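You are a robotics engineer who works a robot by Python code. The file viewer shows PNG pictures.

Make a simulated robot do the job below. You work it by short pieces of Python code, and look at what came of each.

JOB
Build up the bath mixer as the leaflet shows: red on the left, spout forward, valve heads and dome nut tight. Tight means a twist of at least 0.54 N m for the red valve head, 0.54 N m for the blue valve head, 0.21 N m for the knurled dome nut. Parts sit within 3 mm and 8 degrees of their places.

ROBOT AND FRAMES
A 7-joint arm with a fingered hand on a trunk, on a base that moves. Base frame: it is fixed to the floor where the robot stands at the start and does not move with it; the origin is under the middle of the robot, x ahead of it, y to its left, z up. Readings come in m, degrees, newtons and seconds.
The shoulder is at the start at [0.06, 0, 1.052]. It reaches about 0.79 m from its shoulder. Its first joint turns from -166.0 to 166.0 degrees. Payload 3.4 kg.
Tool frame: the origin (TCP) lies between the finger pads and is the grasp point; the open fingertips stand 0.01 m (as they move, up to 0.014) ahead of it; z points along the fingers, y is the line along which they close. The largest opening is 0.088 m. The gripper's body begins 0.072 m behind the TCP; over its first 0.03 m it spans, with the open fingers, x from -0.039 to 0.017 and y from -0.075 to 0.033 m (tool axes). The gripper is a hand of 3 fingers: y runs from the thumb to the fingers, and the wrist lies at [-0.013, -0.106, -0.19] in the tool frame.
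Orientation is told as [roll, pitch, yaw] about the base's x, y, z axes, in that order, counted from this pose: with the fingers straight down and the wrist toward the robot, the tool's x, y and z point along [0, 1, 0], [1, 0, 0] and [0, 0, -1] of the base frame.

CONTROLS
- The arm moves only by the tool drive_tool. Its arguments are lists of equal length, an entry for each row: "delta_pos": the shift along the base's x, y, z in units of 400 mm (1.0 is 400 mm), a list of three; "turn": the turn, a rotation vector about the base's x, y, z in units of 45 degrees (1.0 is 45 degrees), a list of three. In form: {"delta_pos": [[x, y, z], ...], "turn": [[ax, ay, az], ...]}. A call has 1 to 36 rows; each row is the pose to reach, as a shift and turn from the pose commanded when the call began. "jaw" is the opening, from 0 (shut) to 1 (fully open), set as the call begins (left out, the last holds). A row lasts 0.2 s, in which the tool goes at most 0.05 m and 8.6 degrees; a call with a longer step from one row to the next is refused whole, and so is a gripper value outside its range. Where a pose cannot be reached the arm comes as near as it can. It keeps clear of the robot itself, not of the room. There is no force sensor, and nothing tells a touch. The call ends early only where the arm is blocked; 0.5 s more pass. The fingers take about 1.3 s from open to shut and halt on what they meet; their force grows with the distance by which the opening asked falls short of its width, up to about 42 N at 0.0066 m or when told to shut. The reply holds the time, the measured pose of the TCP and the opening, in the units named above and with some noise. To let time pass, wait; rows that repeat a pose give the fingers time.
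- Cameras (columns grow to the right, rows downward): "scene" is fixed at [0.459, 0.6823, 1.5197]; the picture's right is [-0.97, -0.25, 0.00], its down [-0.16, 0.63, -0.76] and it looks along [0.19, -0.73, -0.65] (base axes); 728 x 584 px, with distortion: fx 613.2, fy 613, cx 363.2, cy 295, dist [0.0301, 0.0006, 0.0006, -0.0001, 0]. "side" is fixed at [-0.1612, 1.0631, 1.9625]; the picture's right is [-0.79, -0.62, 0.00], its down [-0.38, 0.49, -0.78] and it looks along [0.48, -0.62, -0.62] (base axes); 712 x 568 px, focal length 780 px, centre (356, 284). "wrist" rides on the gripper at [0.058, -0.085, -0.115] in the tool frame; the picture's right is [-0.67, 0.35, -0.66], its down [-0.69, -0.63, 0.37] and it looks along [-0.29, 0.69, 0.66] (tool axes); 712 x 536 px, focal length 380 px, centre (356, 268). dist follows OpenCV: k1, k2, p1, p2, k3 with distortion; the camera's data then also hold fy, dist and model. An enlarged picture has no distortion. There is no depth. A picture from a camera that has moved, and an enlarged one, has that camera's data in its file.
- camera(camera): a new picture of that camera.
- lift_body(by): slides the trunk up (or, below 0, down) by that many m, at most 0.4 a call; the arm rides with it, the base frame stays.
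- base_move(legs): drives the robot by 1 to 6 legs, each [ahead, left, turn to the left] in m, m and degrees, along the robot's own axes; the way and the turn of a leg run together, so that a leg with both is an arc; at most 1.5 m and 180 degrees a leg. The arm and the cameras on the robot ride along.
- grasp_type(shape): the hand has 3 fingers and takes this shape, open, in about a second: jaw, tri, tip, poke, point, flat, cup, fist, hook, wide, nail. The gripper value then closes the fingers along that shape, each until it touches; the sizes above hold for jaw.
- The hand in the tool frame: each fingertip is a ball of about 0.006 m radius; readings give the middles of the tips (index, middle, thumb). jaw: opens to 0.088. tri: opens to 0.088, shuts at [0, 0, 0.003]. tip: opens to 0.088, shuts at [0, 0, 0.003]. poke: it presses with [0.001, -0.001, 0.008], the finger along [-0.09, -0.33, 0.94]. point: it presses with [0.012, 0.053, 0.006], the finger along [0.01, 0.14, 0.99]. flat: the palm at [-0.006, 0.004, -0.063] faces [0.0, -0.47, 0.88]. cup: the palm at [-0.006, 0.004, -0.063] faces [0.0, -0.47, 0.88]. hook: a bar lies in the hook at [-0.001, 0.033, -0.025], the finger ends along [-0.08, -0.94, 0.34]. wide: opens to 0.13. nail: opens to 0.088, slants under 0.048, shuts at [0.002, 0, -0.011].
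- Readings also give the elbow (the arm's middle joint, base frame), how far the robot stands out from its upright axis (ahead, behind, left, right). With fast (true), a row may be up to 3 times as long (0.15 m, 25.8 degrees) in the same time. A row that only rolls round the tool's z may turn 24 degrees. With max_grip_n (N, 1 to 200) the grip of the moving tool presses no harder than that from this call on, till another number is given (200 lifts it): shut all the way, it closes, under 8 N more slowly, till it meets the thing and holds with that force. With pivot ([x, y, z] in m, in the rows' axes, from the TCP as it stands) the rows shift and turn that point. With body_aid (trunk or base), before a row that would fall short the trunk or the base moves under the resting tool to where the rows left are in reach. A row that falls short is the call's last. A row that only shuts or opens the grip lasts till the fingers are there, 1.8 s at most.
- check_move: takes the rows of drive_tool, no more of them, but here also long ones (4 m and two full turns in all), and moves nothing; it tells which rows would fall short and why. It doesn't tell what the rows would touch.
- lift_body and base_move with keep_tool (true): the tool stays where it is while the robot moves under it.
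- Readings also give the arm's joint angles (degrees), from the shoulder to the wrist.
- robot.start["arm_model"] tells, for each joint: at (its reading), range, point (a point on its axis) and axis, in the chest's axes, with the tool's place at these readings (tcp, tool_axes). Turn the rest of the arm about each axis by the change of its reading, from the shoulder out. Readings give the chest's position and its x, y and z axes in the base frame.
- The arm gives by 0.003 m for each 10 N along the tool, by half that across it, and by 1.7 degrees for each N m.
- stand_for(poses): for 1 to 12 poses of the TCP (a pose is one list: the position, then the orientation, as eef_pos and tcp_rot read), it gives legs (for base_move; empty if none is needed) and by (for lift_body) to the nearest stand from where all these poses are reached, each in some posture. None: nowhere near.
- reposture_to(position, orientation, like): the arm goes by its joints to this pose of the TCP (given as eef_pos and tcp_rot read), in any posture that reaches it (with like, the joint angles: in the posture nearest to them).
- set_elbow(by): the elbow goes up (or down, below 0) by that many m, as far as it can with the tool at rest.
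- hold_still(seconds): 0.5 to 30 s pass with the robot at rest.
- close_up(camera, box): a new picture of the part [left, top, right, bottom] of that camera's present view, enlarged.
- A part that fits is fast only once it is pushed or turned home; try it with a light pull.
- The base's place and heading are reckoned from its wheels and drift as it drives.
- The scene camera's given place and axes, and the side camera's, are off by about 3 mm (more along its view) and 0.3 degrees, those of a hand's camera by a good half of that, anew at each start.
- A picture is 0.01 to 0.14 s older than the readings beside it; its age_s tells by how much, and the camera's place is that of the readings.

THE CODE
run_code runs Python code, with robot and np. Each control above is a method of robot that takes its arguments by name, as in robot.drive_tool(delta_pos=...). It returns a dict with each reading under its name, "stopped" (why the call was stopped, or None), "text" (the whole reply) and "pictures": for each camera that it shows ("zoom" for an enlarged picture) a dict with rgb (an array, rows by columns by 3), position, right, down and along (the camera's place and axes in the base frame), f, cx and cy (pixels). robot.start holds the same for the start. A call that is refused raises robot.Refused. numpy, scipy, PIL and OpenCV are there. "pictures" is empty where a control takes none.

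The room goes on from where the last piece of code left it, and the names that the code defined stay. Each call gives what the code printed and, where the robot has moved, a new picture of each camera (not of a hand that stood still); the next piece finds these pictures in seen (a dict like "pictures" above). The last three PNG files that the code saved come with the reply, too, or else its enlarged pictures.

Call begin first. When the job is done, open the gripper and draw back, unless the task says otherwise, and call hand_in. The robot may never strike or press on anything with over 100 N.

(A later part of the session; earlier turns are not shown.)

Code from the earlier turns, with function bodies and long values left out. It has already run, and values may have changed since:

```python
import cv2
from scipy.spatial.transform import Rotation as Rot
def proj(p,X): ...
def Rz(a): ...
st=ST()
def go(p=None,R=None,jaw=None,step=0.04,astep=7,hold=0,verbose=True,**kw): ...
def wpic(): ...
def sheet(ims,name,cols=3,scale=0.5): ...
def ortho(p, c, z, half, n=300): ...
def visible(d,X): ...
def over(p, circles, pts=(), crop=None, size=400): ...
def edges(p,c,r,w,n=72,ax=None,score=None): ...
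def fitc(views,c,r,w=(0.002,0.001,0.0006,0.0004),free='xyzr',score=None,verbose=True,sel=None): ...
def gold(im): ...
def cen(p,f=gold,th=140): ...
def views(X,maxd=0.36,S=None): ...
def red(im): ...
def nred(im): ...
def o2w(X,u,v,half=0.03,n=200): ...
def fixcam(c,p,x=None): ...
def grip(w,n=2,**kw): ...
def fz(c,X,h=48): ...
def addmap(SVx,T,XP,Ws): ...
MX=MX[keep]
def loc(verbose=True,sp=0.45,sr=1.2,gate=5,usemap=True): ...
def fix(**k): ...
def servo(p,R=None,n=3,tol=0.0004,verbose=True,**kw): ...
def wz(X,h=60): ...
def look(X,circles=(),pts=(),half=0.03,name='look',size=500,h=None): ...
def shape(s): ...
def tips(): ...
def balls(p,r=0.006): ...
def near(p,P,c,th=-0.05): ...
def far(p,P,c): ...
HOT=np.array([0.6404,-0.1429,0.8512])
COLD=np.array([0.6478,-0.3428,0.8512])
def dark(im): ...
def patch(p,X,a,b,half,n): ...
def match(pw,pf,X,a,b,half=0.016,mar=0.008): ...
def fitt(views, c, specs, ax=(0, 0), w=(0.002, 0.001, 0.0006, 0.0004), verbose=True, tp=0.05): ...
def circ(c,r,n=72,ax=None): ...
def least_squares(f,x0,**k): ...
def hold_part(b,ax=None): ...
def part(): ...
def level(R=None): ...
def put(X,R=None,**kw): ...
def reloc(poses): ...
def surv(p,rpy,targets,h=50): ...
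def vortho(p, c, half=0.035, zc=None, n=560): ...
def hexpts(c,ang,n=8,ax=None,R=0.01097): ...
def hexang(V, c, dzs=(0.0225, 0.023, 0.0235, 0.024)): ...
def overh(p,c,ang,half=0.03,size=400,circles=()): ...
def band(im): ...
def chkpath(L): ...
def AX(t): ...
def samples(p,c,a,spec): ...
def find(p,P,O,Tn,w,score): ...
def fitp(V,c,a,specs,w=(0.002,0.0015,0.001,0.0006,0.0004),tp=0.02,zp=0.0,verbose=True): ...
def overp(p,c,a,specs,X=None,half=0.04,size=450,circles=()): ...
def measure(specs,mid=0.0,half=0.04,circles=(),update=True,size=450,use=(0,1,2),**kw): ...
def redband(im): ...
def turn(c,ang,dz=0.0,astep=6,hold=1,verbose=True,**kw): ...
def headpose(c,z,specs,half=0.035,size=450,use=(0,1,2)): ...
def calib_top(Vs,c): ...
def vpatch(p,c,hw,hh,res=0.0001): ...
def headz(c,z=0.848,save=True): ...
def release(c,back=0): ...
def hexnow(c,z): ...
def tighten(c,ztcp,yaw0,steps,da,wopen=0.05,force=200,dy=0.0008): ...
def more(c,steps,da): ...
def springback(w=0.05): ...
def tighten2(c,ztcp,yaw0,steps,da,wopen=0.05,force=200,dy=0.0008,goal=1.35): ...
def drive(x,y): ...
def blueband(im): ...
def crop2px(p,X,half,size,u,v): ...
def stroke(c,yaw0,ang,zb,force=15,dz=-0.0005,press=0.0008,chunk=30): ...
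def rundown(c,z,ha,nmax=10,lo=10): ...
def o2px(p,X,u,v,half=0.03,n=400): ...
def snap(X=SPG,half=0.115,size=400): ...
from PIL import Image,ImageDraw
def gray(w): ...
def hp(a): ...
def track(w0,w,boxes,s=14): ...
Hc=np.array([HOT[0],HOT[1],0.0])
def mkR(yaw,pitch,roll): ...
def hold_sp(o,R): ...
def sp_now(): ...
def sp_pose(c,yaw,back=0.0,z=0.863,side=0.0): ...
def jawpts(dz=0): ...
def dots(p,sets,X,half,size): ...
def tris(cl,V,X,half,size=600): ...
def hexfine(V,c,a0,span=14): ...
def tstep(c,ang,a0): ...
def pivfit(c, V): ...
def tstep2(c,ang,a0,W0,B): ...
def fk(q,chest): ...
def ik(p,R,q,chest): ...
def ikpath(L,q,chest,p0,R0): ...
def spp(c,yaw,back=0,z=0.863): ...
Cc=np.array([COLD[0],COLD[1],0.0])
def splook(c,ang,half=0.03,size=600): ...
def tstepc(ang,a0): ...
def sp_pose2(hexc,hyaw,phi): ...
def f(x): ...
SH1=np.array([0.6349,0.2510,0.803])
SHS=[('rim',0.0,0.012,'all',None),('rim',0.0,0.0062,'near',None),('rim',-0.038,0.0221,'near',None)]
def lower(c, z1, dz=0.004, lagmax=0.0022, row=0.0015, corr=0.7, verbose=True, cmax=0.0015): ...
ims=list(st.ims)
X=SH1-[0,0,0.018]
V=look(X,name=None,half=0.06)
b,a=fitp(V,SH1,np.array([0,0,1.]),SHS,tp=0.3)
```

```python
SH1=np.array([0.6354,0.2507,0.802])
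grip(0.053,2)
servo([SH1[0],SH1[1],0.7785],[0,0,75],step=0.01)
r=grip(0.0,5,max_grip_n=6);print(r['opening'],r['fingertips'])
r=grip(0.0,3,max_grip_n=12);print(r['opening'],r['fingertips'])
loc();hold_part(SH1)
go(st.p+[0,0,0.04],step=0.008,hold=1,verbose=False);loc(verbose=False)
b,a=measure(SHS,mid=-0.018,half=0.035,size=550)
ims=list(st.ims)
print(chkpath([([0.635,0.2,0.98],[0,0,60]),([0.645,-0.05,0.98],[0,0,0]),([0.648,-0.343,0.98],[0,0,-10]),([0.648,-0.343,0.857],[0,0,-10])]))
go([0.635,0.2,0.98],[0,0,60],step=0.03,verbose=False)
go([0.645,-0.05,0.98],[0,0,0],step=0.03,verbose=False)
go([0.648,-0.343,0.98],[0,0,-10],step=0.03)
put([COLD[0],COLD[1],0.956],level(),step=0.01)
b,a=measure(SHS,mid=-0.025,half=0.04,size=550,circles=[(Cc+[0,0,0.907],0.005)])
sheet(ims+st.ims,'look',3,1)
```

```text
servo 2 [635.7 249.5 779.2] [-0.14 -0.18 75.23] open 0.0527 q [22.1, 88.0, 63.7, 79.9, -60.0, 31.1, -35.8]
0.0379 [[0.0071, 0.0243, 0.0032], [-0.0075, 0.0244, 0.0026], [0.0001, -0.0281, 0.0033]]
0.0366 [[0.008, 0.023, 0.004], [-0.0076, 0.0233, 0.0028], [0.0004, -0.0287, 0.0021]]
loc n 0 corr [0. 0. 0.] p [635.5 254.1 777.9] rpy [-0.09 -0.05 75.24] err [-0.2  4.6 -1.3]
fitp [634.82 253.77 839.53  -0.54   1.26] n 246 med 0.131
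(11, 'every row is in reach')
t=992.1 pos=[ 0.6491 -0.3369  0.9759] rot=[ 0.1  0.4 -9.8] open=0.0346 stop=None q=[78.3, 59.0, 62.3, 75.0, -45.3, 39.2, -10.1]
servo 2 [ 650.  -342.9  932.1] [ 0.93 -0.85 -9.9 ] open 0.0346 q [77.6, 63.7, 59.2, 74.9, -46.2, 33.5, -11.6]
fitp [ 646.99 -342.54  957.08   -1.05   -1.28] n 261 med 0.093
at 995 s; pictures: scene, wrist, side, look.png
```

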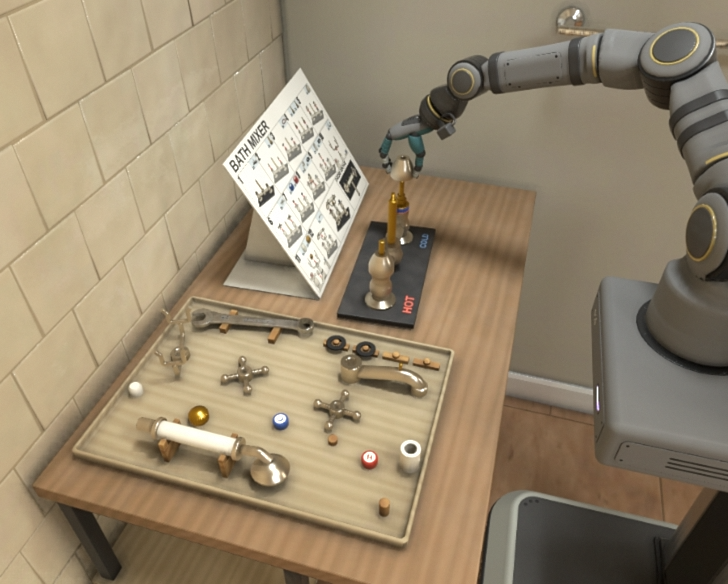

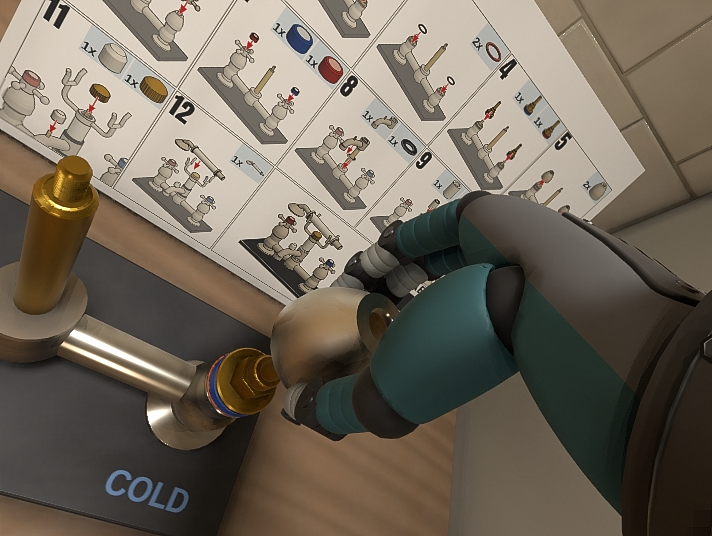

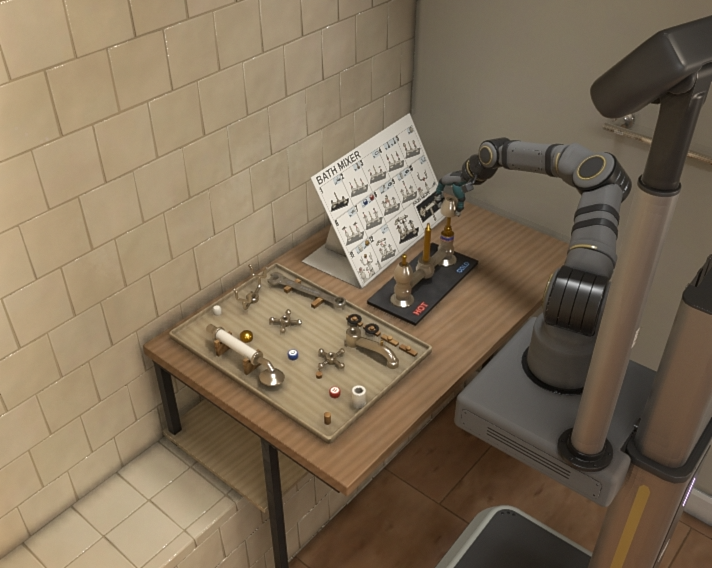

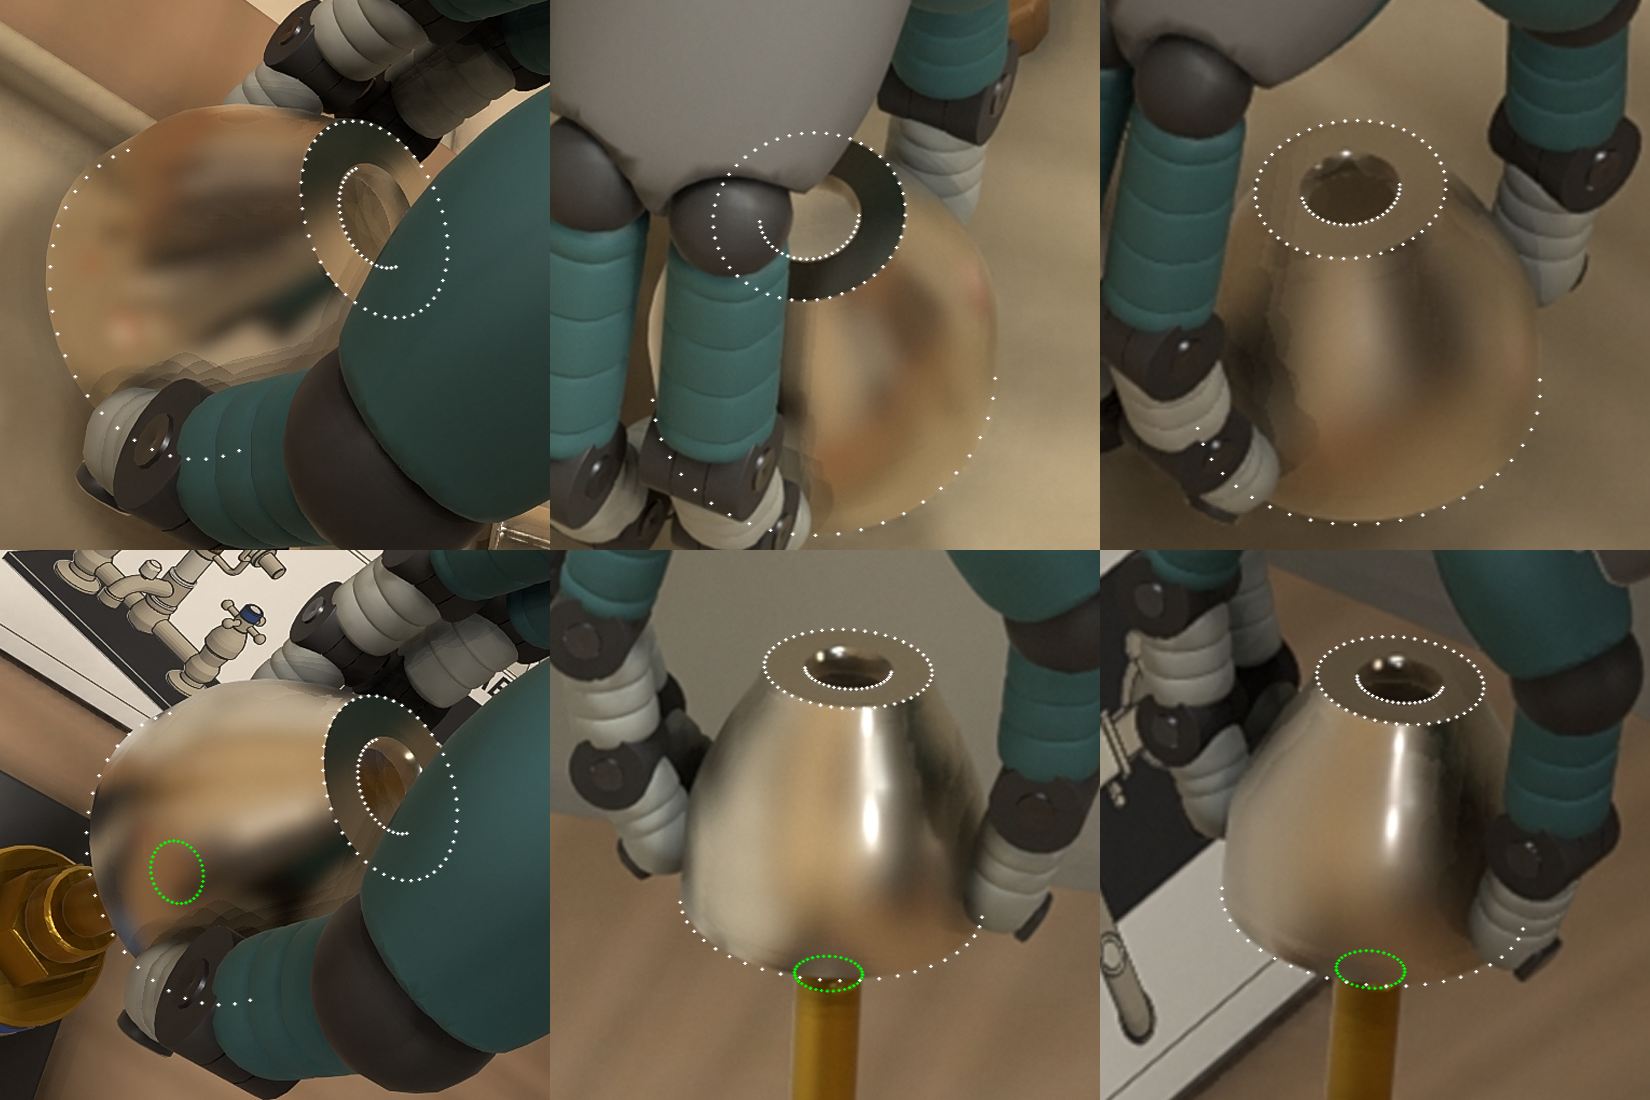

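```python
put([COLD[0],COLD[1],0.916],level(),step=0.008)
b,a=measure(SHS,mid=-0.02,half=0.035,size=550)
put([COLD[0],COLD[1],0.915],level(),step=0.004,n=2)
ok=lower(COLD,0.886,lagmax=0.0018)
if ok: ok=lower(COLD,0.877,dz=0.0015,lagmax=0.0012)
b,a=measure(SHS,mid=-0.015,half=0.04,size=550,update=False)
ims=list(st.ims)
if b[2]<0.8835:
    grip(0.055,4,max_grip_n=12)
    go(st.p+[0,0,0.075],step=0.015,hold=1);loc()
    V=look(Cc+[0,0,0.866],name=None,half=0.04)
    b,a=fitp(V,b,a,SHS)
    sheet(ims+[overp(p,b,a,SHS,Cc+[0,0,0.866],0.04,550,()) for p in V],'look',3,1)
```

```text
servo 2 [ 650.9 -343.   891.1] [-0.87 -0.05 -9.89] open 0.0346 q [75.5, 67.3, 56.0, 74.9, -51.7, 29.5, -8.8]
fitp [ 648.47 -342.01  915.98    0.36    0.17] n 260 med 0.075
servo 1 [ 650.4 -343.9  890.1] [-0.66 -0.58 -9.82] open 0.0346 q [75.9, 67.5, 56.2, 75.1, -51.6, 29.0, -9.1]
z cmd 911.0 err [-0.4 -0.6 -0. ] 0.0351
z cmd 907.0 err [0.1 0.  0. ] 0.0351
z cmd 903.0 err [ 0.6  0.5 -0. ] 0.0351
z cmd 899.0 err [ 0.3 -0.   0.9] 0.0351
z cmd 895.0 err [ 0.5 -0.4 -0.2] 0.0357
z cmd 891.0 err [-0.1 -0.3  0.3] 0.0357
z cmd 887.0 err [0.1 0.5 0.2] 0.0357
z cmd 886.0 err [-0.1  0.2  0.3] 0.0357
z cmd 884.5 err [0.4 0.7 0. ] 0.0357
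z cmd 883.0 err [ 0.1 -0.3  0.3] 0.0357
z cmd 881.5 err [-0.3  0.2  0. ] 0.0357
z cmd 880.0 err [-0.4  0.2  1.3] 0.0357
fitp [ 647.53 -342.56  881.79   -1.19    1.34] n 249 med 0.099
t=1012.1 pos=[ 0.6517 -0.3424  0.9306] rot=[-0.7 -0.8 -9.9] open=0.0576 stop=None q=[76.8, 62.9, 58.1, 75.6, -47.6, 32.6, -10.3]
loc n 199 corr [-0.7 -0.1 -1. ] p [ 650.2 -343.   930.1] rpy [-0.68 -0.58 -9.87] err [-0.1  1.1 -0.1]
fitp [ 647.48 -342.35  881.87   -0.33    0.29] n 276 med 0.086
at 1012 s; pictures: scene, wrist, side, look.png
```

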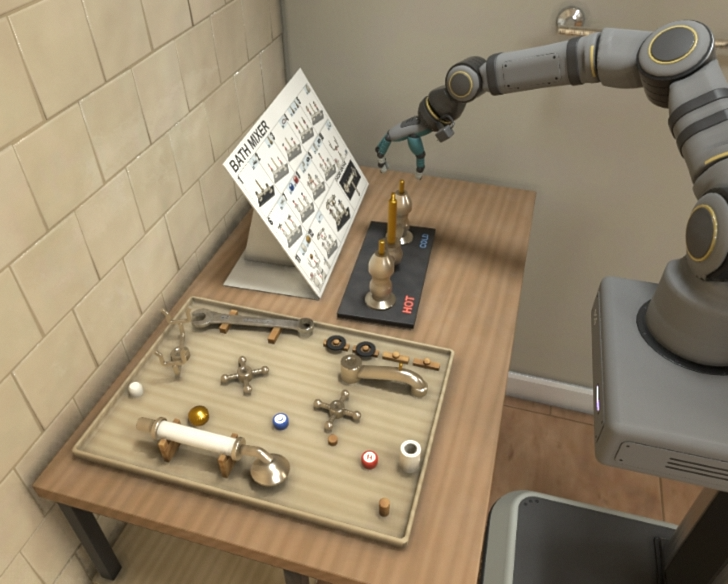

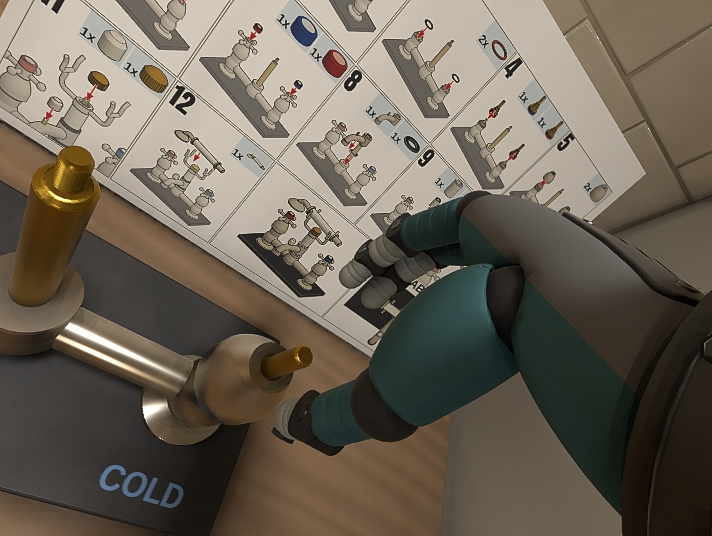

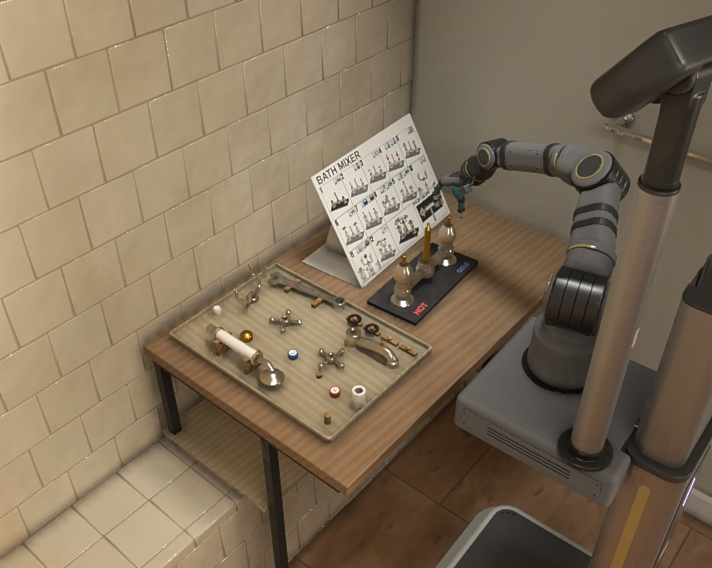

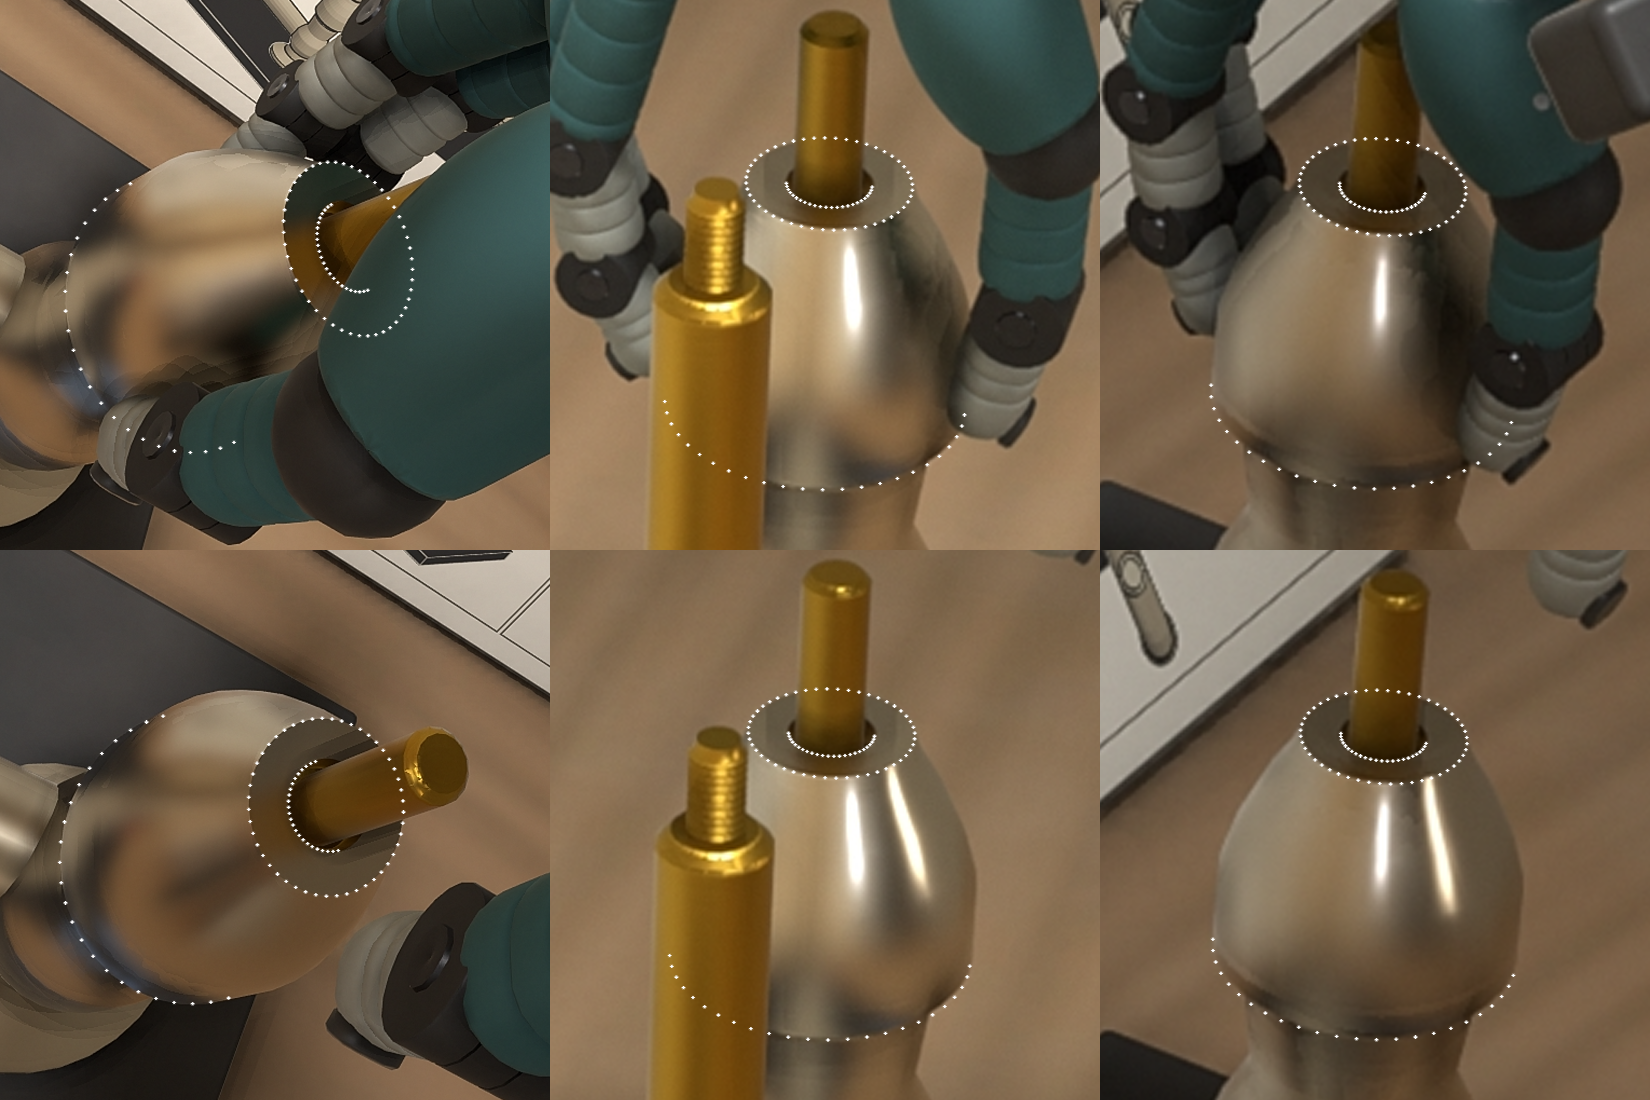

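```python
go([0.66,-0.40,1.0],[0,0,-10],step=0.03,hold=1);loc()
Image.fromarray(st.W['rgb']).save('w.png')
# plane of the leaflet from the map
m=MX[(MX[:,0]>0.74)&(MX[:,0]<0.93)&(MX[:,1]<-0.125)&(MX[:,1]>-0.55)&(MX[:,2]>0.79)]
for it in range(4):
    c=m.mean(0);u,s_,vt=np.linalg.svd(m-c,full_matrices=False);d=(m-c)@vt[2];m=m[abs(d)<max(0.001,2*d.std())]
nL=vt[2]*np.sign(-vt[2][0]);eL=np.cross([0,0,1],nL);eL/=np.linalg.norm(eL);uL=np.cross(nL,eL);print(c,nL,eL,uL,((m-c)@eL).min(),((m-c)@eL).max(),((m-c)@uL).min(),((m-c)@uL).max())
LC=c
def leaf(p,a,b,w,h,n=700):
    g=(np.arange(n)+.5)/n;H=int(n*h/w);gv=(np.arange(H)+.5)/H
    P=LC+((a-w/2+g*w)[None,:,None])*eL+((b+h/2-gv*h)[:,None,None])*uL
    uv=proj(p,P.reshape(-1,3)).reshape(H,n,2).astype(np.float32);return cv2.remap(p['rgb'],uv[...,0],uv[...,1],cv2.INTER_CUBIC)
Image.fromarray(leaf(st.W,0,0,0.46,0.36,900)).save('l.png')
```

```text
t=1013.2 pos=[ 0.6618 -0.4012  0.9983] rot=[ 0.2  0.2 -9.8] open=0.0576 stop=None q=[69.2, 68.4, 63.1, 46.6, -41.8, 52.7, -24.3]
loc n 190 corr [-0.1  0.7 -0.7] p [ 661.  -400.1  997.4] rpy [ 0.16  0.29 -9.71] err [ 1.  -0.1 -2.6]
[ 0.8271 -0.2699  0.8876] [-0.8667 -0.0237  0.4983] [ 0.0273 -0.9996  0.    ] [0.4981 0.0136 0.867 ] -0.1342320658276919 0.2621151620946926 -0.11252932936324715 0.15449907489938097
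at 1013 s; pictures: scene, wrist, side, w.png, l.png
```

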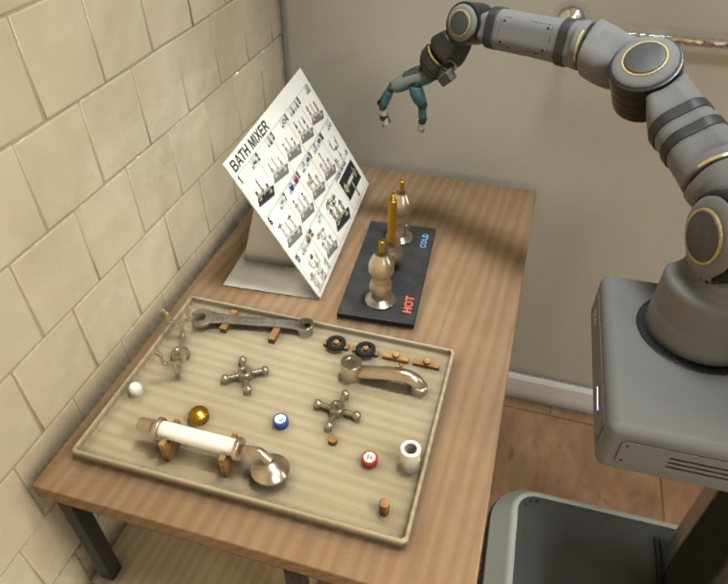

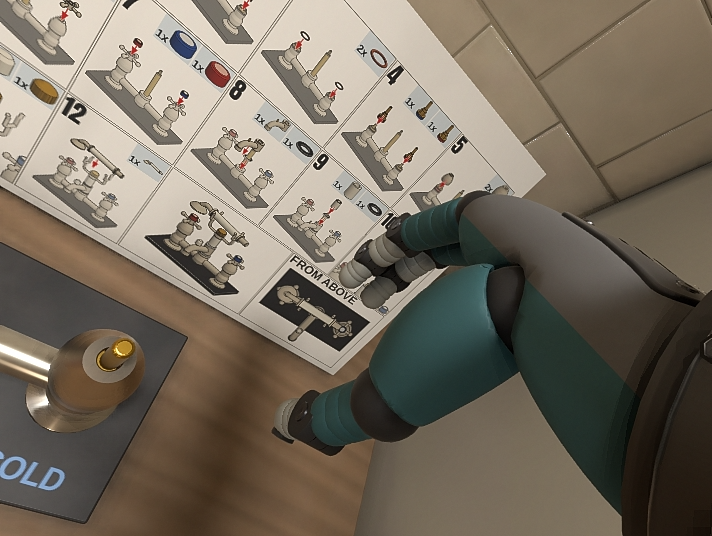

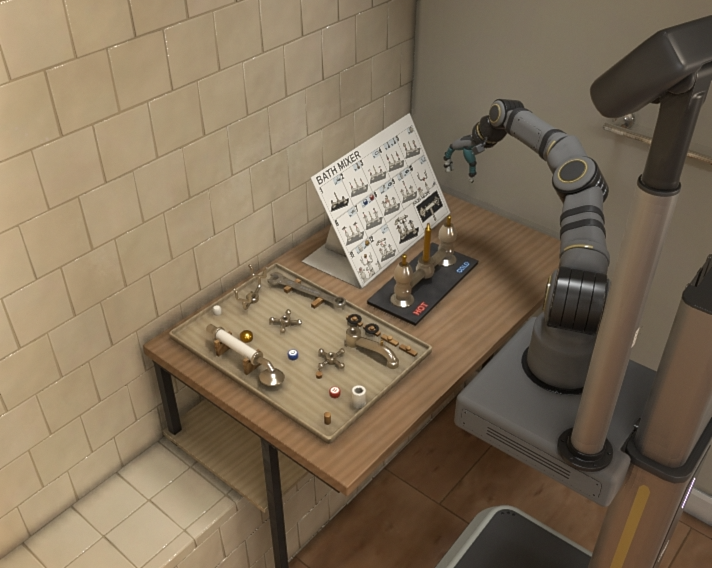

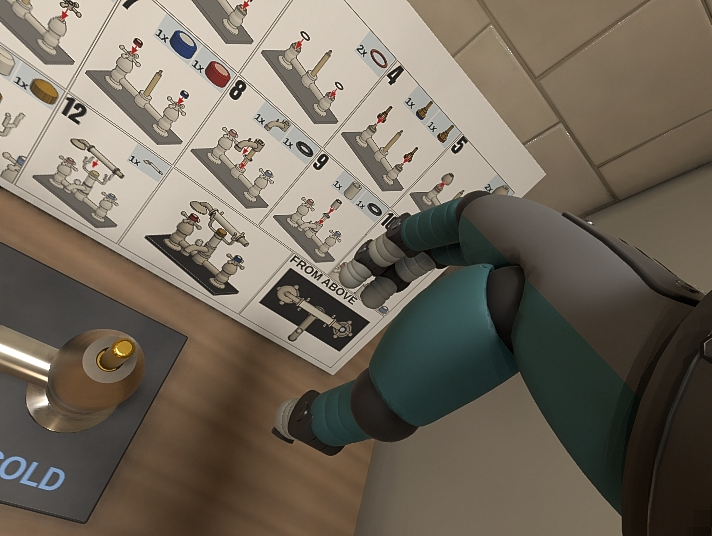

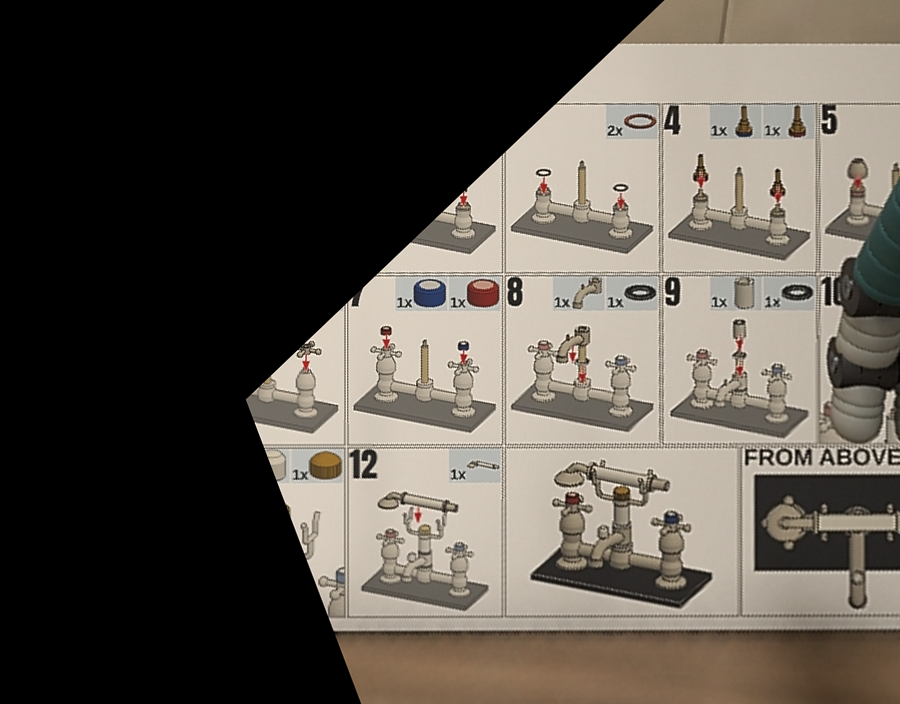

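```python
def lz(u,v,w,h,n=600,hp_=70):
    a=(u-450)*0.46/900;b=(352-v)*0.46/900;X=LC+a*eL+b*uL
    return leaf(wz(X,hp_),a,b,w*0.46/900,h*0.46/900,n)
ims=[lz(425,365,165,165),lz(583,365,165,165),lz(740,365,165,165),lz(425,535,165,165),lz(622,535,200,200),lz(855,535,220,220)]
sheet(ims,'l',3,1)
```

```text
at 1013 s; pictures: l.png
```

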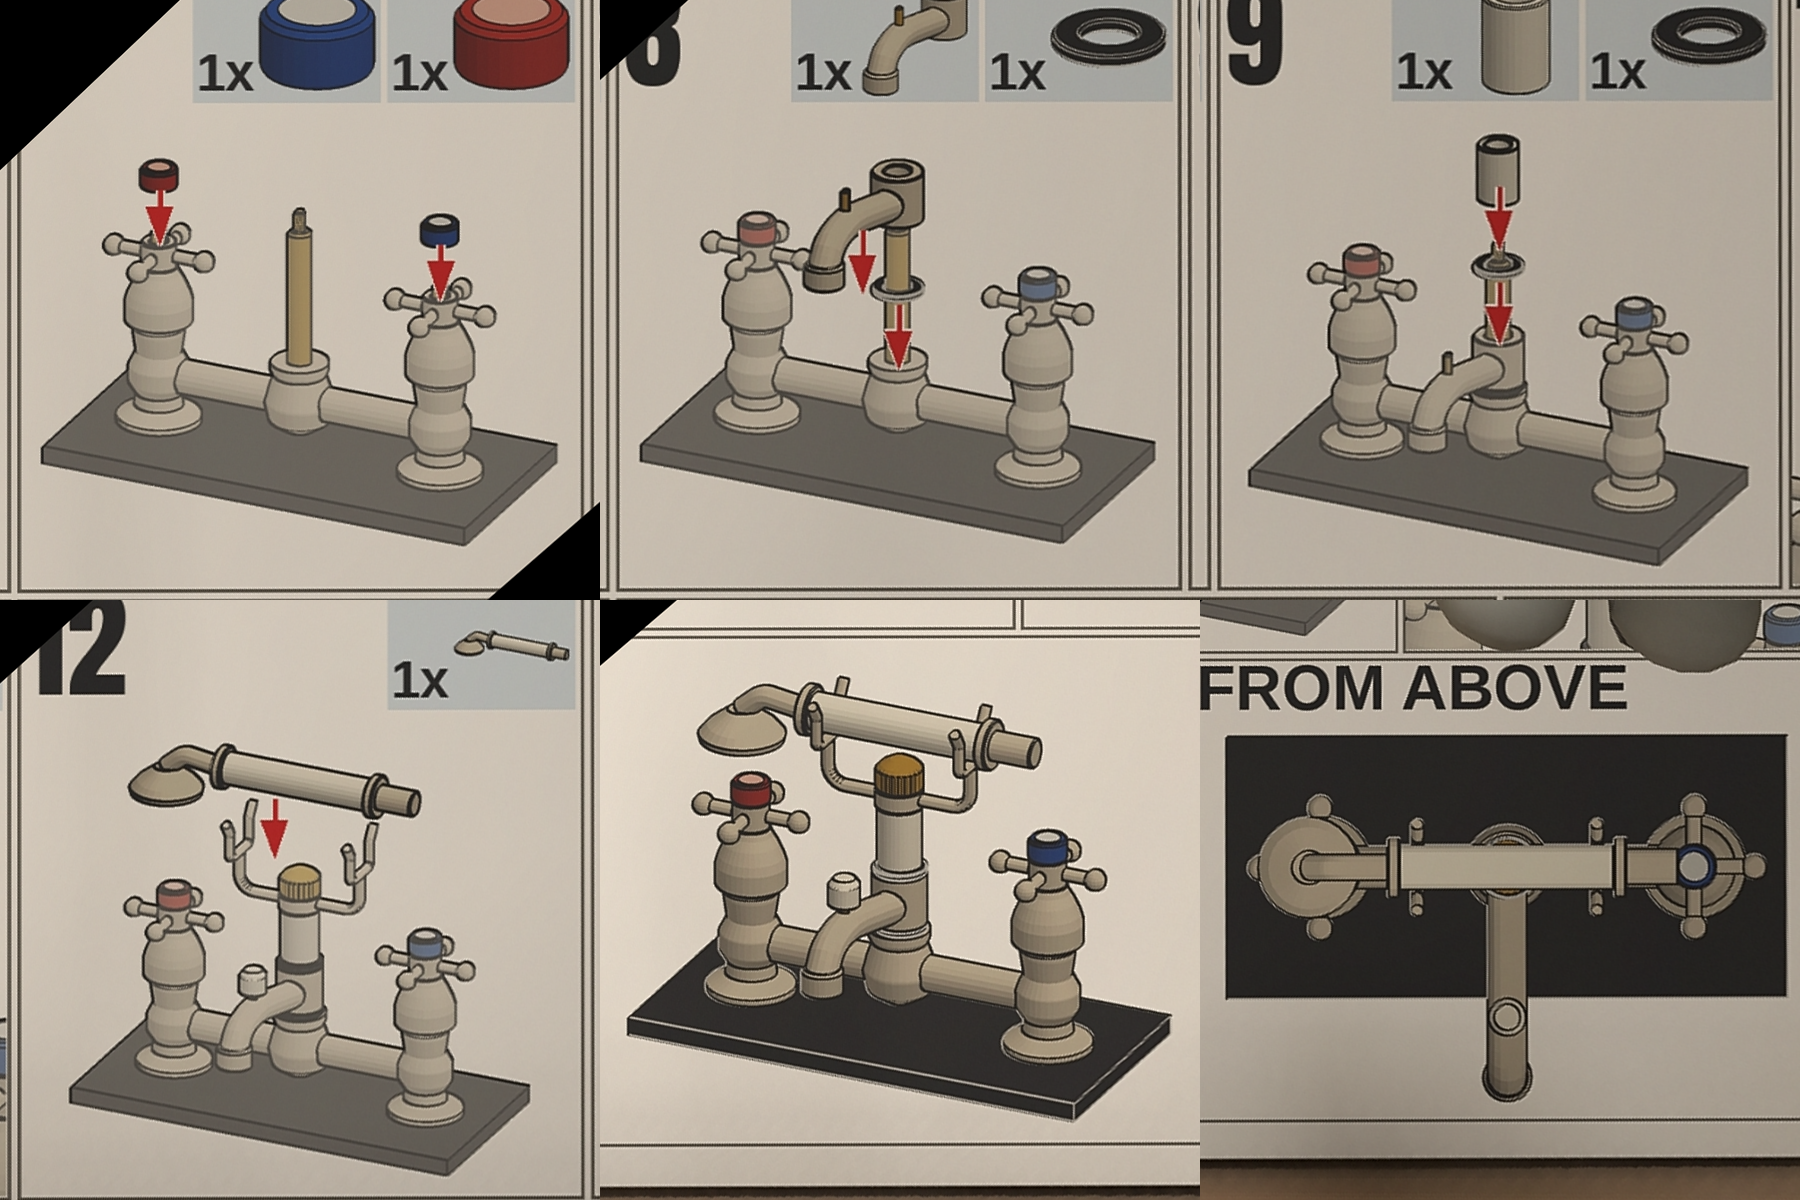

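```python
go([0.645,-0.05,0.99],[0,0,0],verbose=False)
CH1=np.array([0.645,0.115,0.78])
servo([0.65,0.10,0.85],[0,0,0],step=0.03)
V=look(CH1,name=None,half=0.05)
sheet([over(p,(),crop=(CH1,0.05),size=600) for p in V]+[ortho(p,CH1,0.776,0.05,600) for p in V],'look',3,1)
```

```text
servo 2 [651.5  99.6 850.1] [0.05 0.16 0.42] open 0.0576 q [11.6, 41.6, 27.8, 111.7, -113.0, 21.7, 110.9]
at 1019 s; pictures: scene, wrist, side, look.png
```

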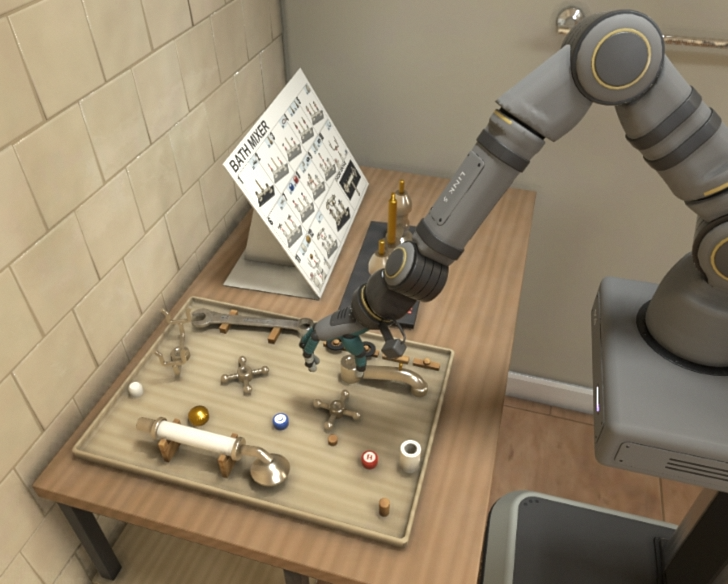

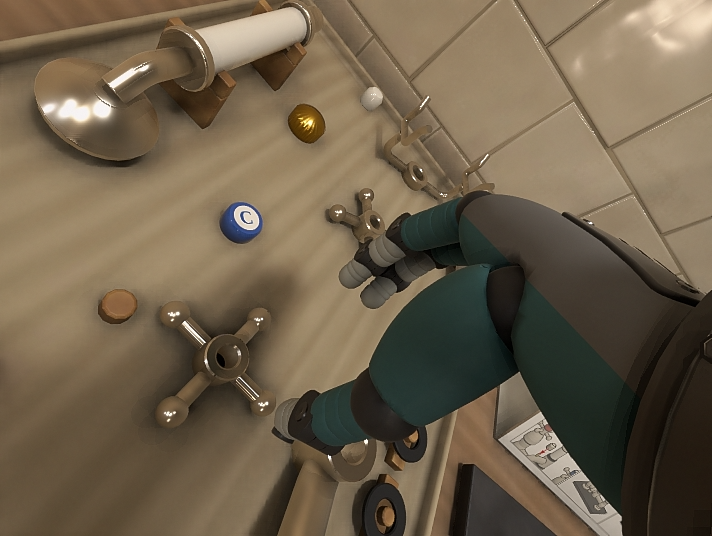

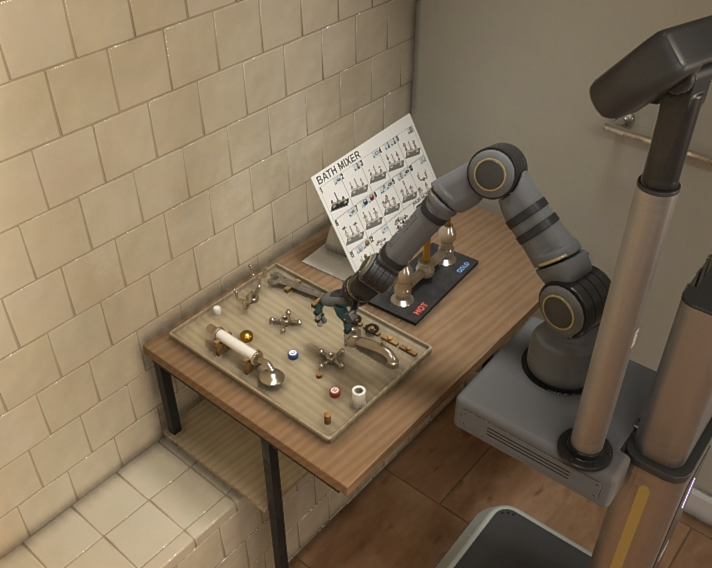

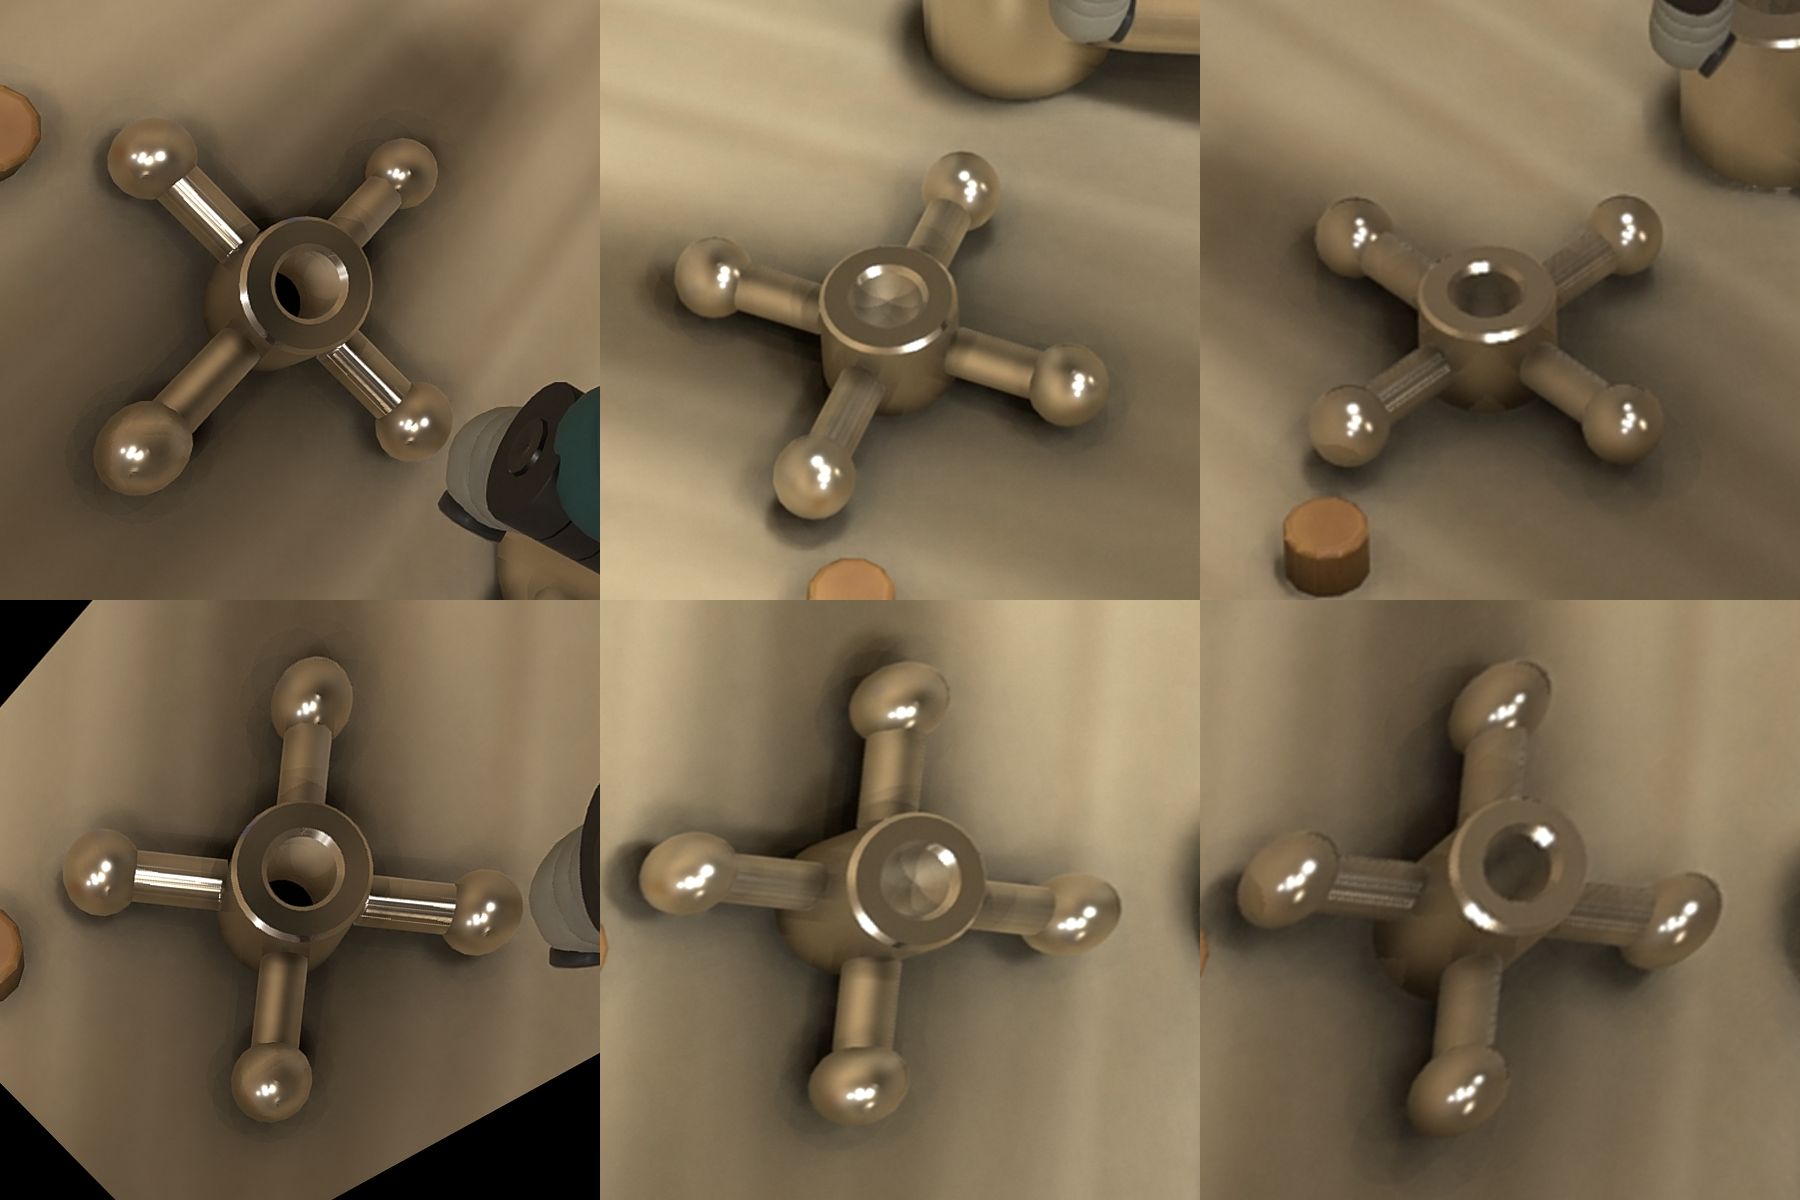

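```python
def rigidfit(V,o,R,model,w=(0.002,0.0015,0.001,0.0006,0.0004),tp=0.02,verbose=True,yp=0.0):
    # model(p,o,R) -> list of (P,O,T,mask,score)
    x=np.zeros(6);pose=lambda x:(o+x[:3]*1e-3,Rot.from_rotvec(np.radians(x[3:])).as_matrix()@R)
    for ww in w:
        E=[]
        for p in V:
            for P,O,Tn,m,sc_ in model(p,*pose(x)):
                q,nr,ok,pxm=find(p,P,O,Tn,ww,sc_);E.append((q,nr,ok&m,pxm))
        def f(x):
            oo,RR=pose(x);S=[(p,s[0]) for p in V for s in model(p,oo,RR)]
            return np.r_[np.concatenate([(np.sum((proj(p,P)-q)*nr,1)/pxm*1e3)[ok] for (p,P),(q,nr,ok,pxm) in zip(S,E)]),x[3:5]*tp,x[5]*yp]
        s=least_squares(f,x,loss='cauchy',f_scale=max(0.08,ww*150),max_nfev=12);x=s.x
    oo,RR=pose(x)
    if verbose: print('rigid',np.round(oo*1e3,2),'ypr',np.round(Rot.from_matrix(RR).as_euler('ZYX',degrees=True),2),'n',len(s.fun),'med',round(np.median(abs(s.fun)),3))
    return oo,RR
def ballsil(p,C,r,away=None,n=24):
    d=p['position']-C;d/=np.linalg.norm(d);e1=np.cross(d,[0.3,0.1,0.9]);e1/=np.linalg.norm(e1);e2=np.cross(d,e1);t=np.arange(n)*2*np.pi/n
    U=np.cos(t)[:,None]*e1+np.sin(t)[:,None]*e2;P=C+r*U;m=np.ones(n,bool)
    if away is not None:
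        a=away-d*(away@d);a/=np.linalg.norm(a);m=U@a>-0.5
    return P,P+U*0.001,P+np.cross(d,U)*0.001,m,None
CR=dict(rb=0.0063,L=0.032,h=-0.0065,rh=0.0115)
def crossm(p,o,R):
    out=[ballsil(p,o+R@Rz(90*k)@[CR['L'],0,CR['h']],CR['rb'],R@Rz(90*k)@[1,0,0]) for k in range(4)]
    out.append(samples(p,o,R[:,2],('rim',-0.0008,CR['rh'],'far',None)));return out
def overm(p,o,R,model,X,half,size,extra=()):
    return dots(p,[np.concatenate([s[0][s[3]] for s in model(p,o,R)])]+list(extra),X,half,size)
o,Rc=rigidfit(V,np.array([0.6465,0.1165,0.7825]),Rz(-6),crossm)
ims=[overm(p,o,Rc,crossm,o,0.045,550) for p in V]
go([0.65,0.10,0.86],verbose=False);shape('tip');grip(0.032,3,max_grip_n=6)
yc=Rot.from_matrix(Rc).as_euler('ZYX',degrees=True)[0]
print(chkpath([(o+[0,0,0.03],[0,0,yc+45]),(o+[0,0,-0.003],[0,0,yc+45])]))
servo(o+[0,0,0.025],[0,0,yc+45],step=0.015);print(st.last['fingertips'])
V=look(o,name=None,half=0.045)
sheet(ims+[overm(p,o,Rc,crossm,o+[0,0,0.005],0.045,550) for p in V],'look',3,1)
```

```text
rigid [646.96 116.4  779.67] ypr [-6.21 -0.86 -1.15] n 232 med 0.127
(4, 'every row is in reach')
servo 2 [647.1 115.7 804.7] [ 0.28 -0.23 38.99] open 0.0327 q [23.8, 55.5, 34.1, 103.6, -145.1, 0.7, 96.5]
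[[0.0001, 0.0217, 0.0031], [-0.008, -0.0029, -0.0394], [-0.0003, -0.0227, 0.0026]]
at 1025 s; pictures: scene, wrist, side, look.png
```

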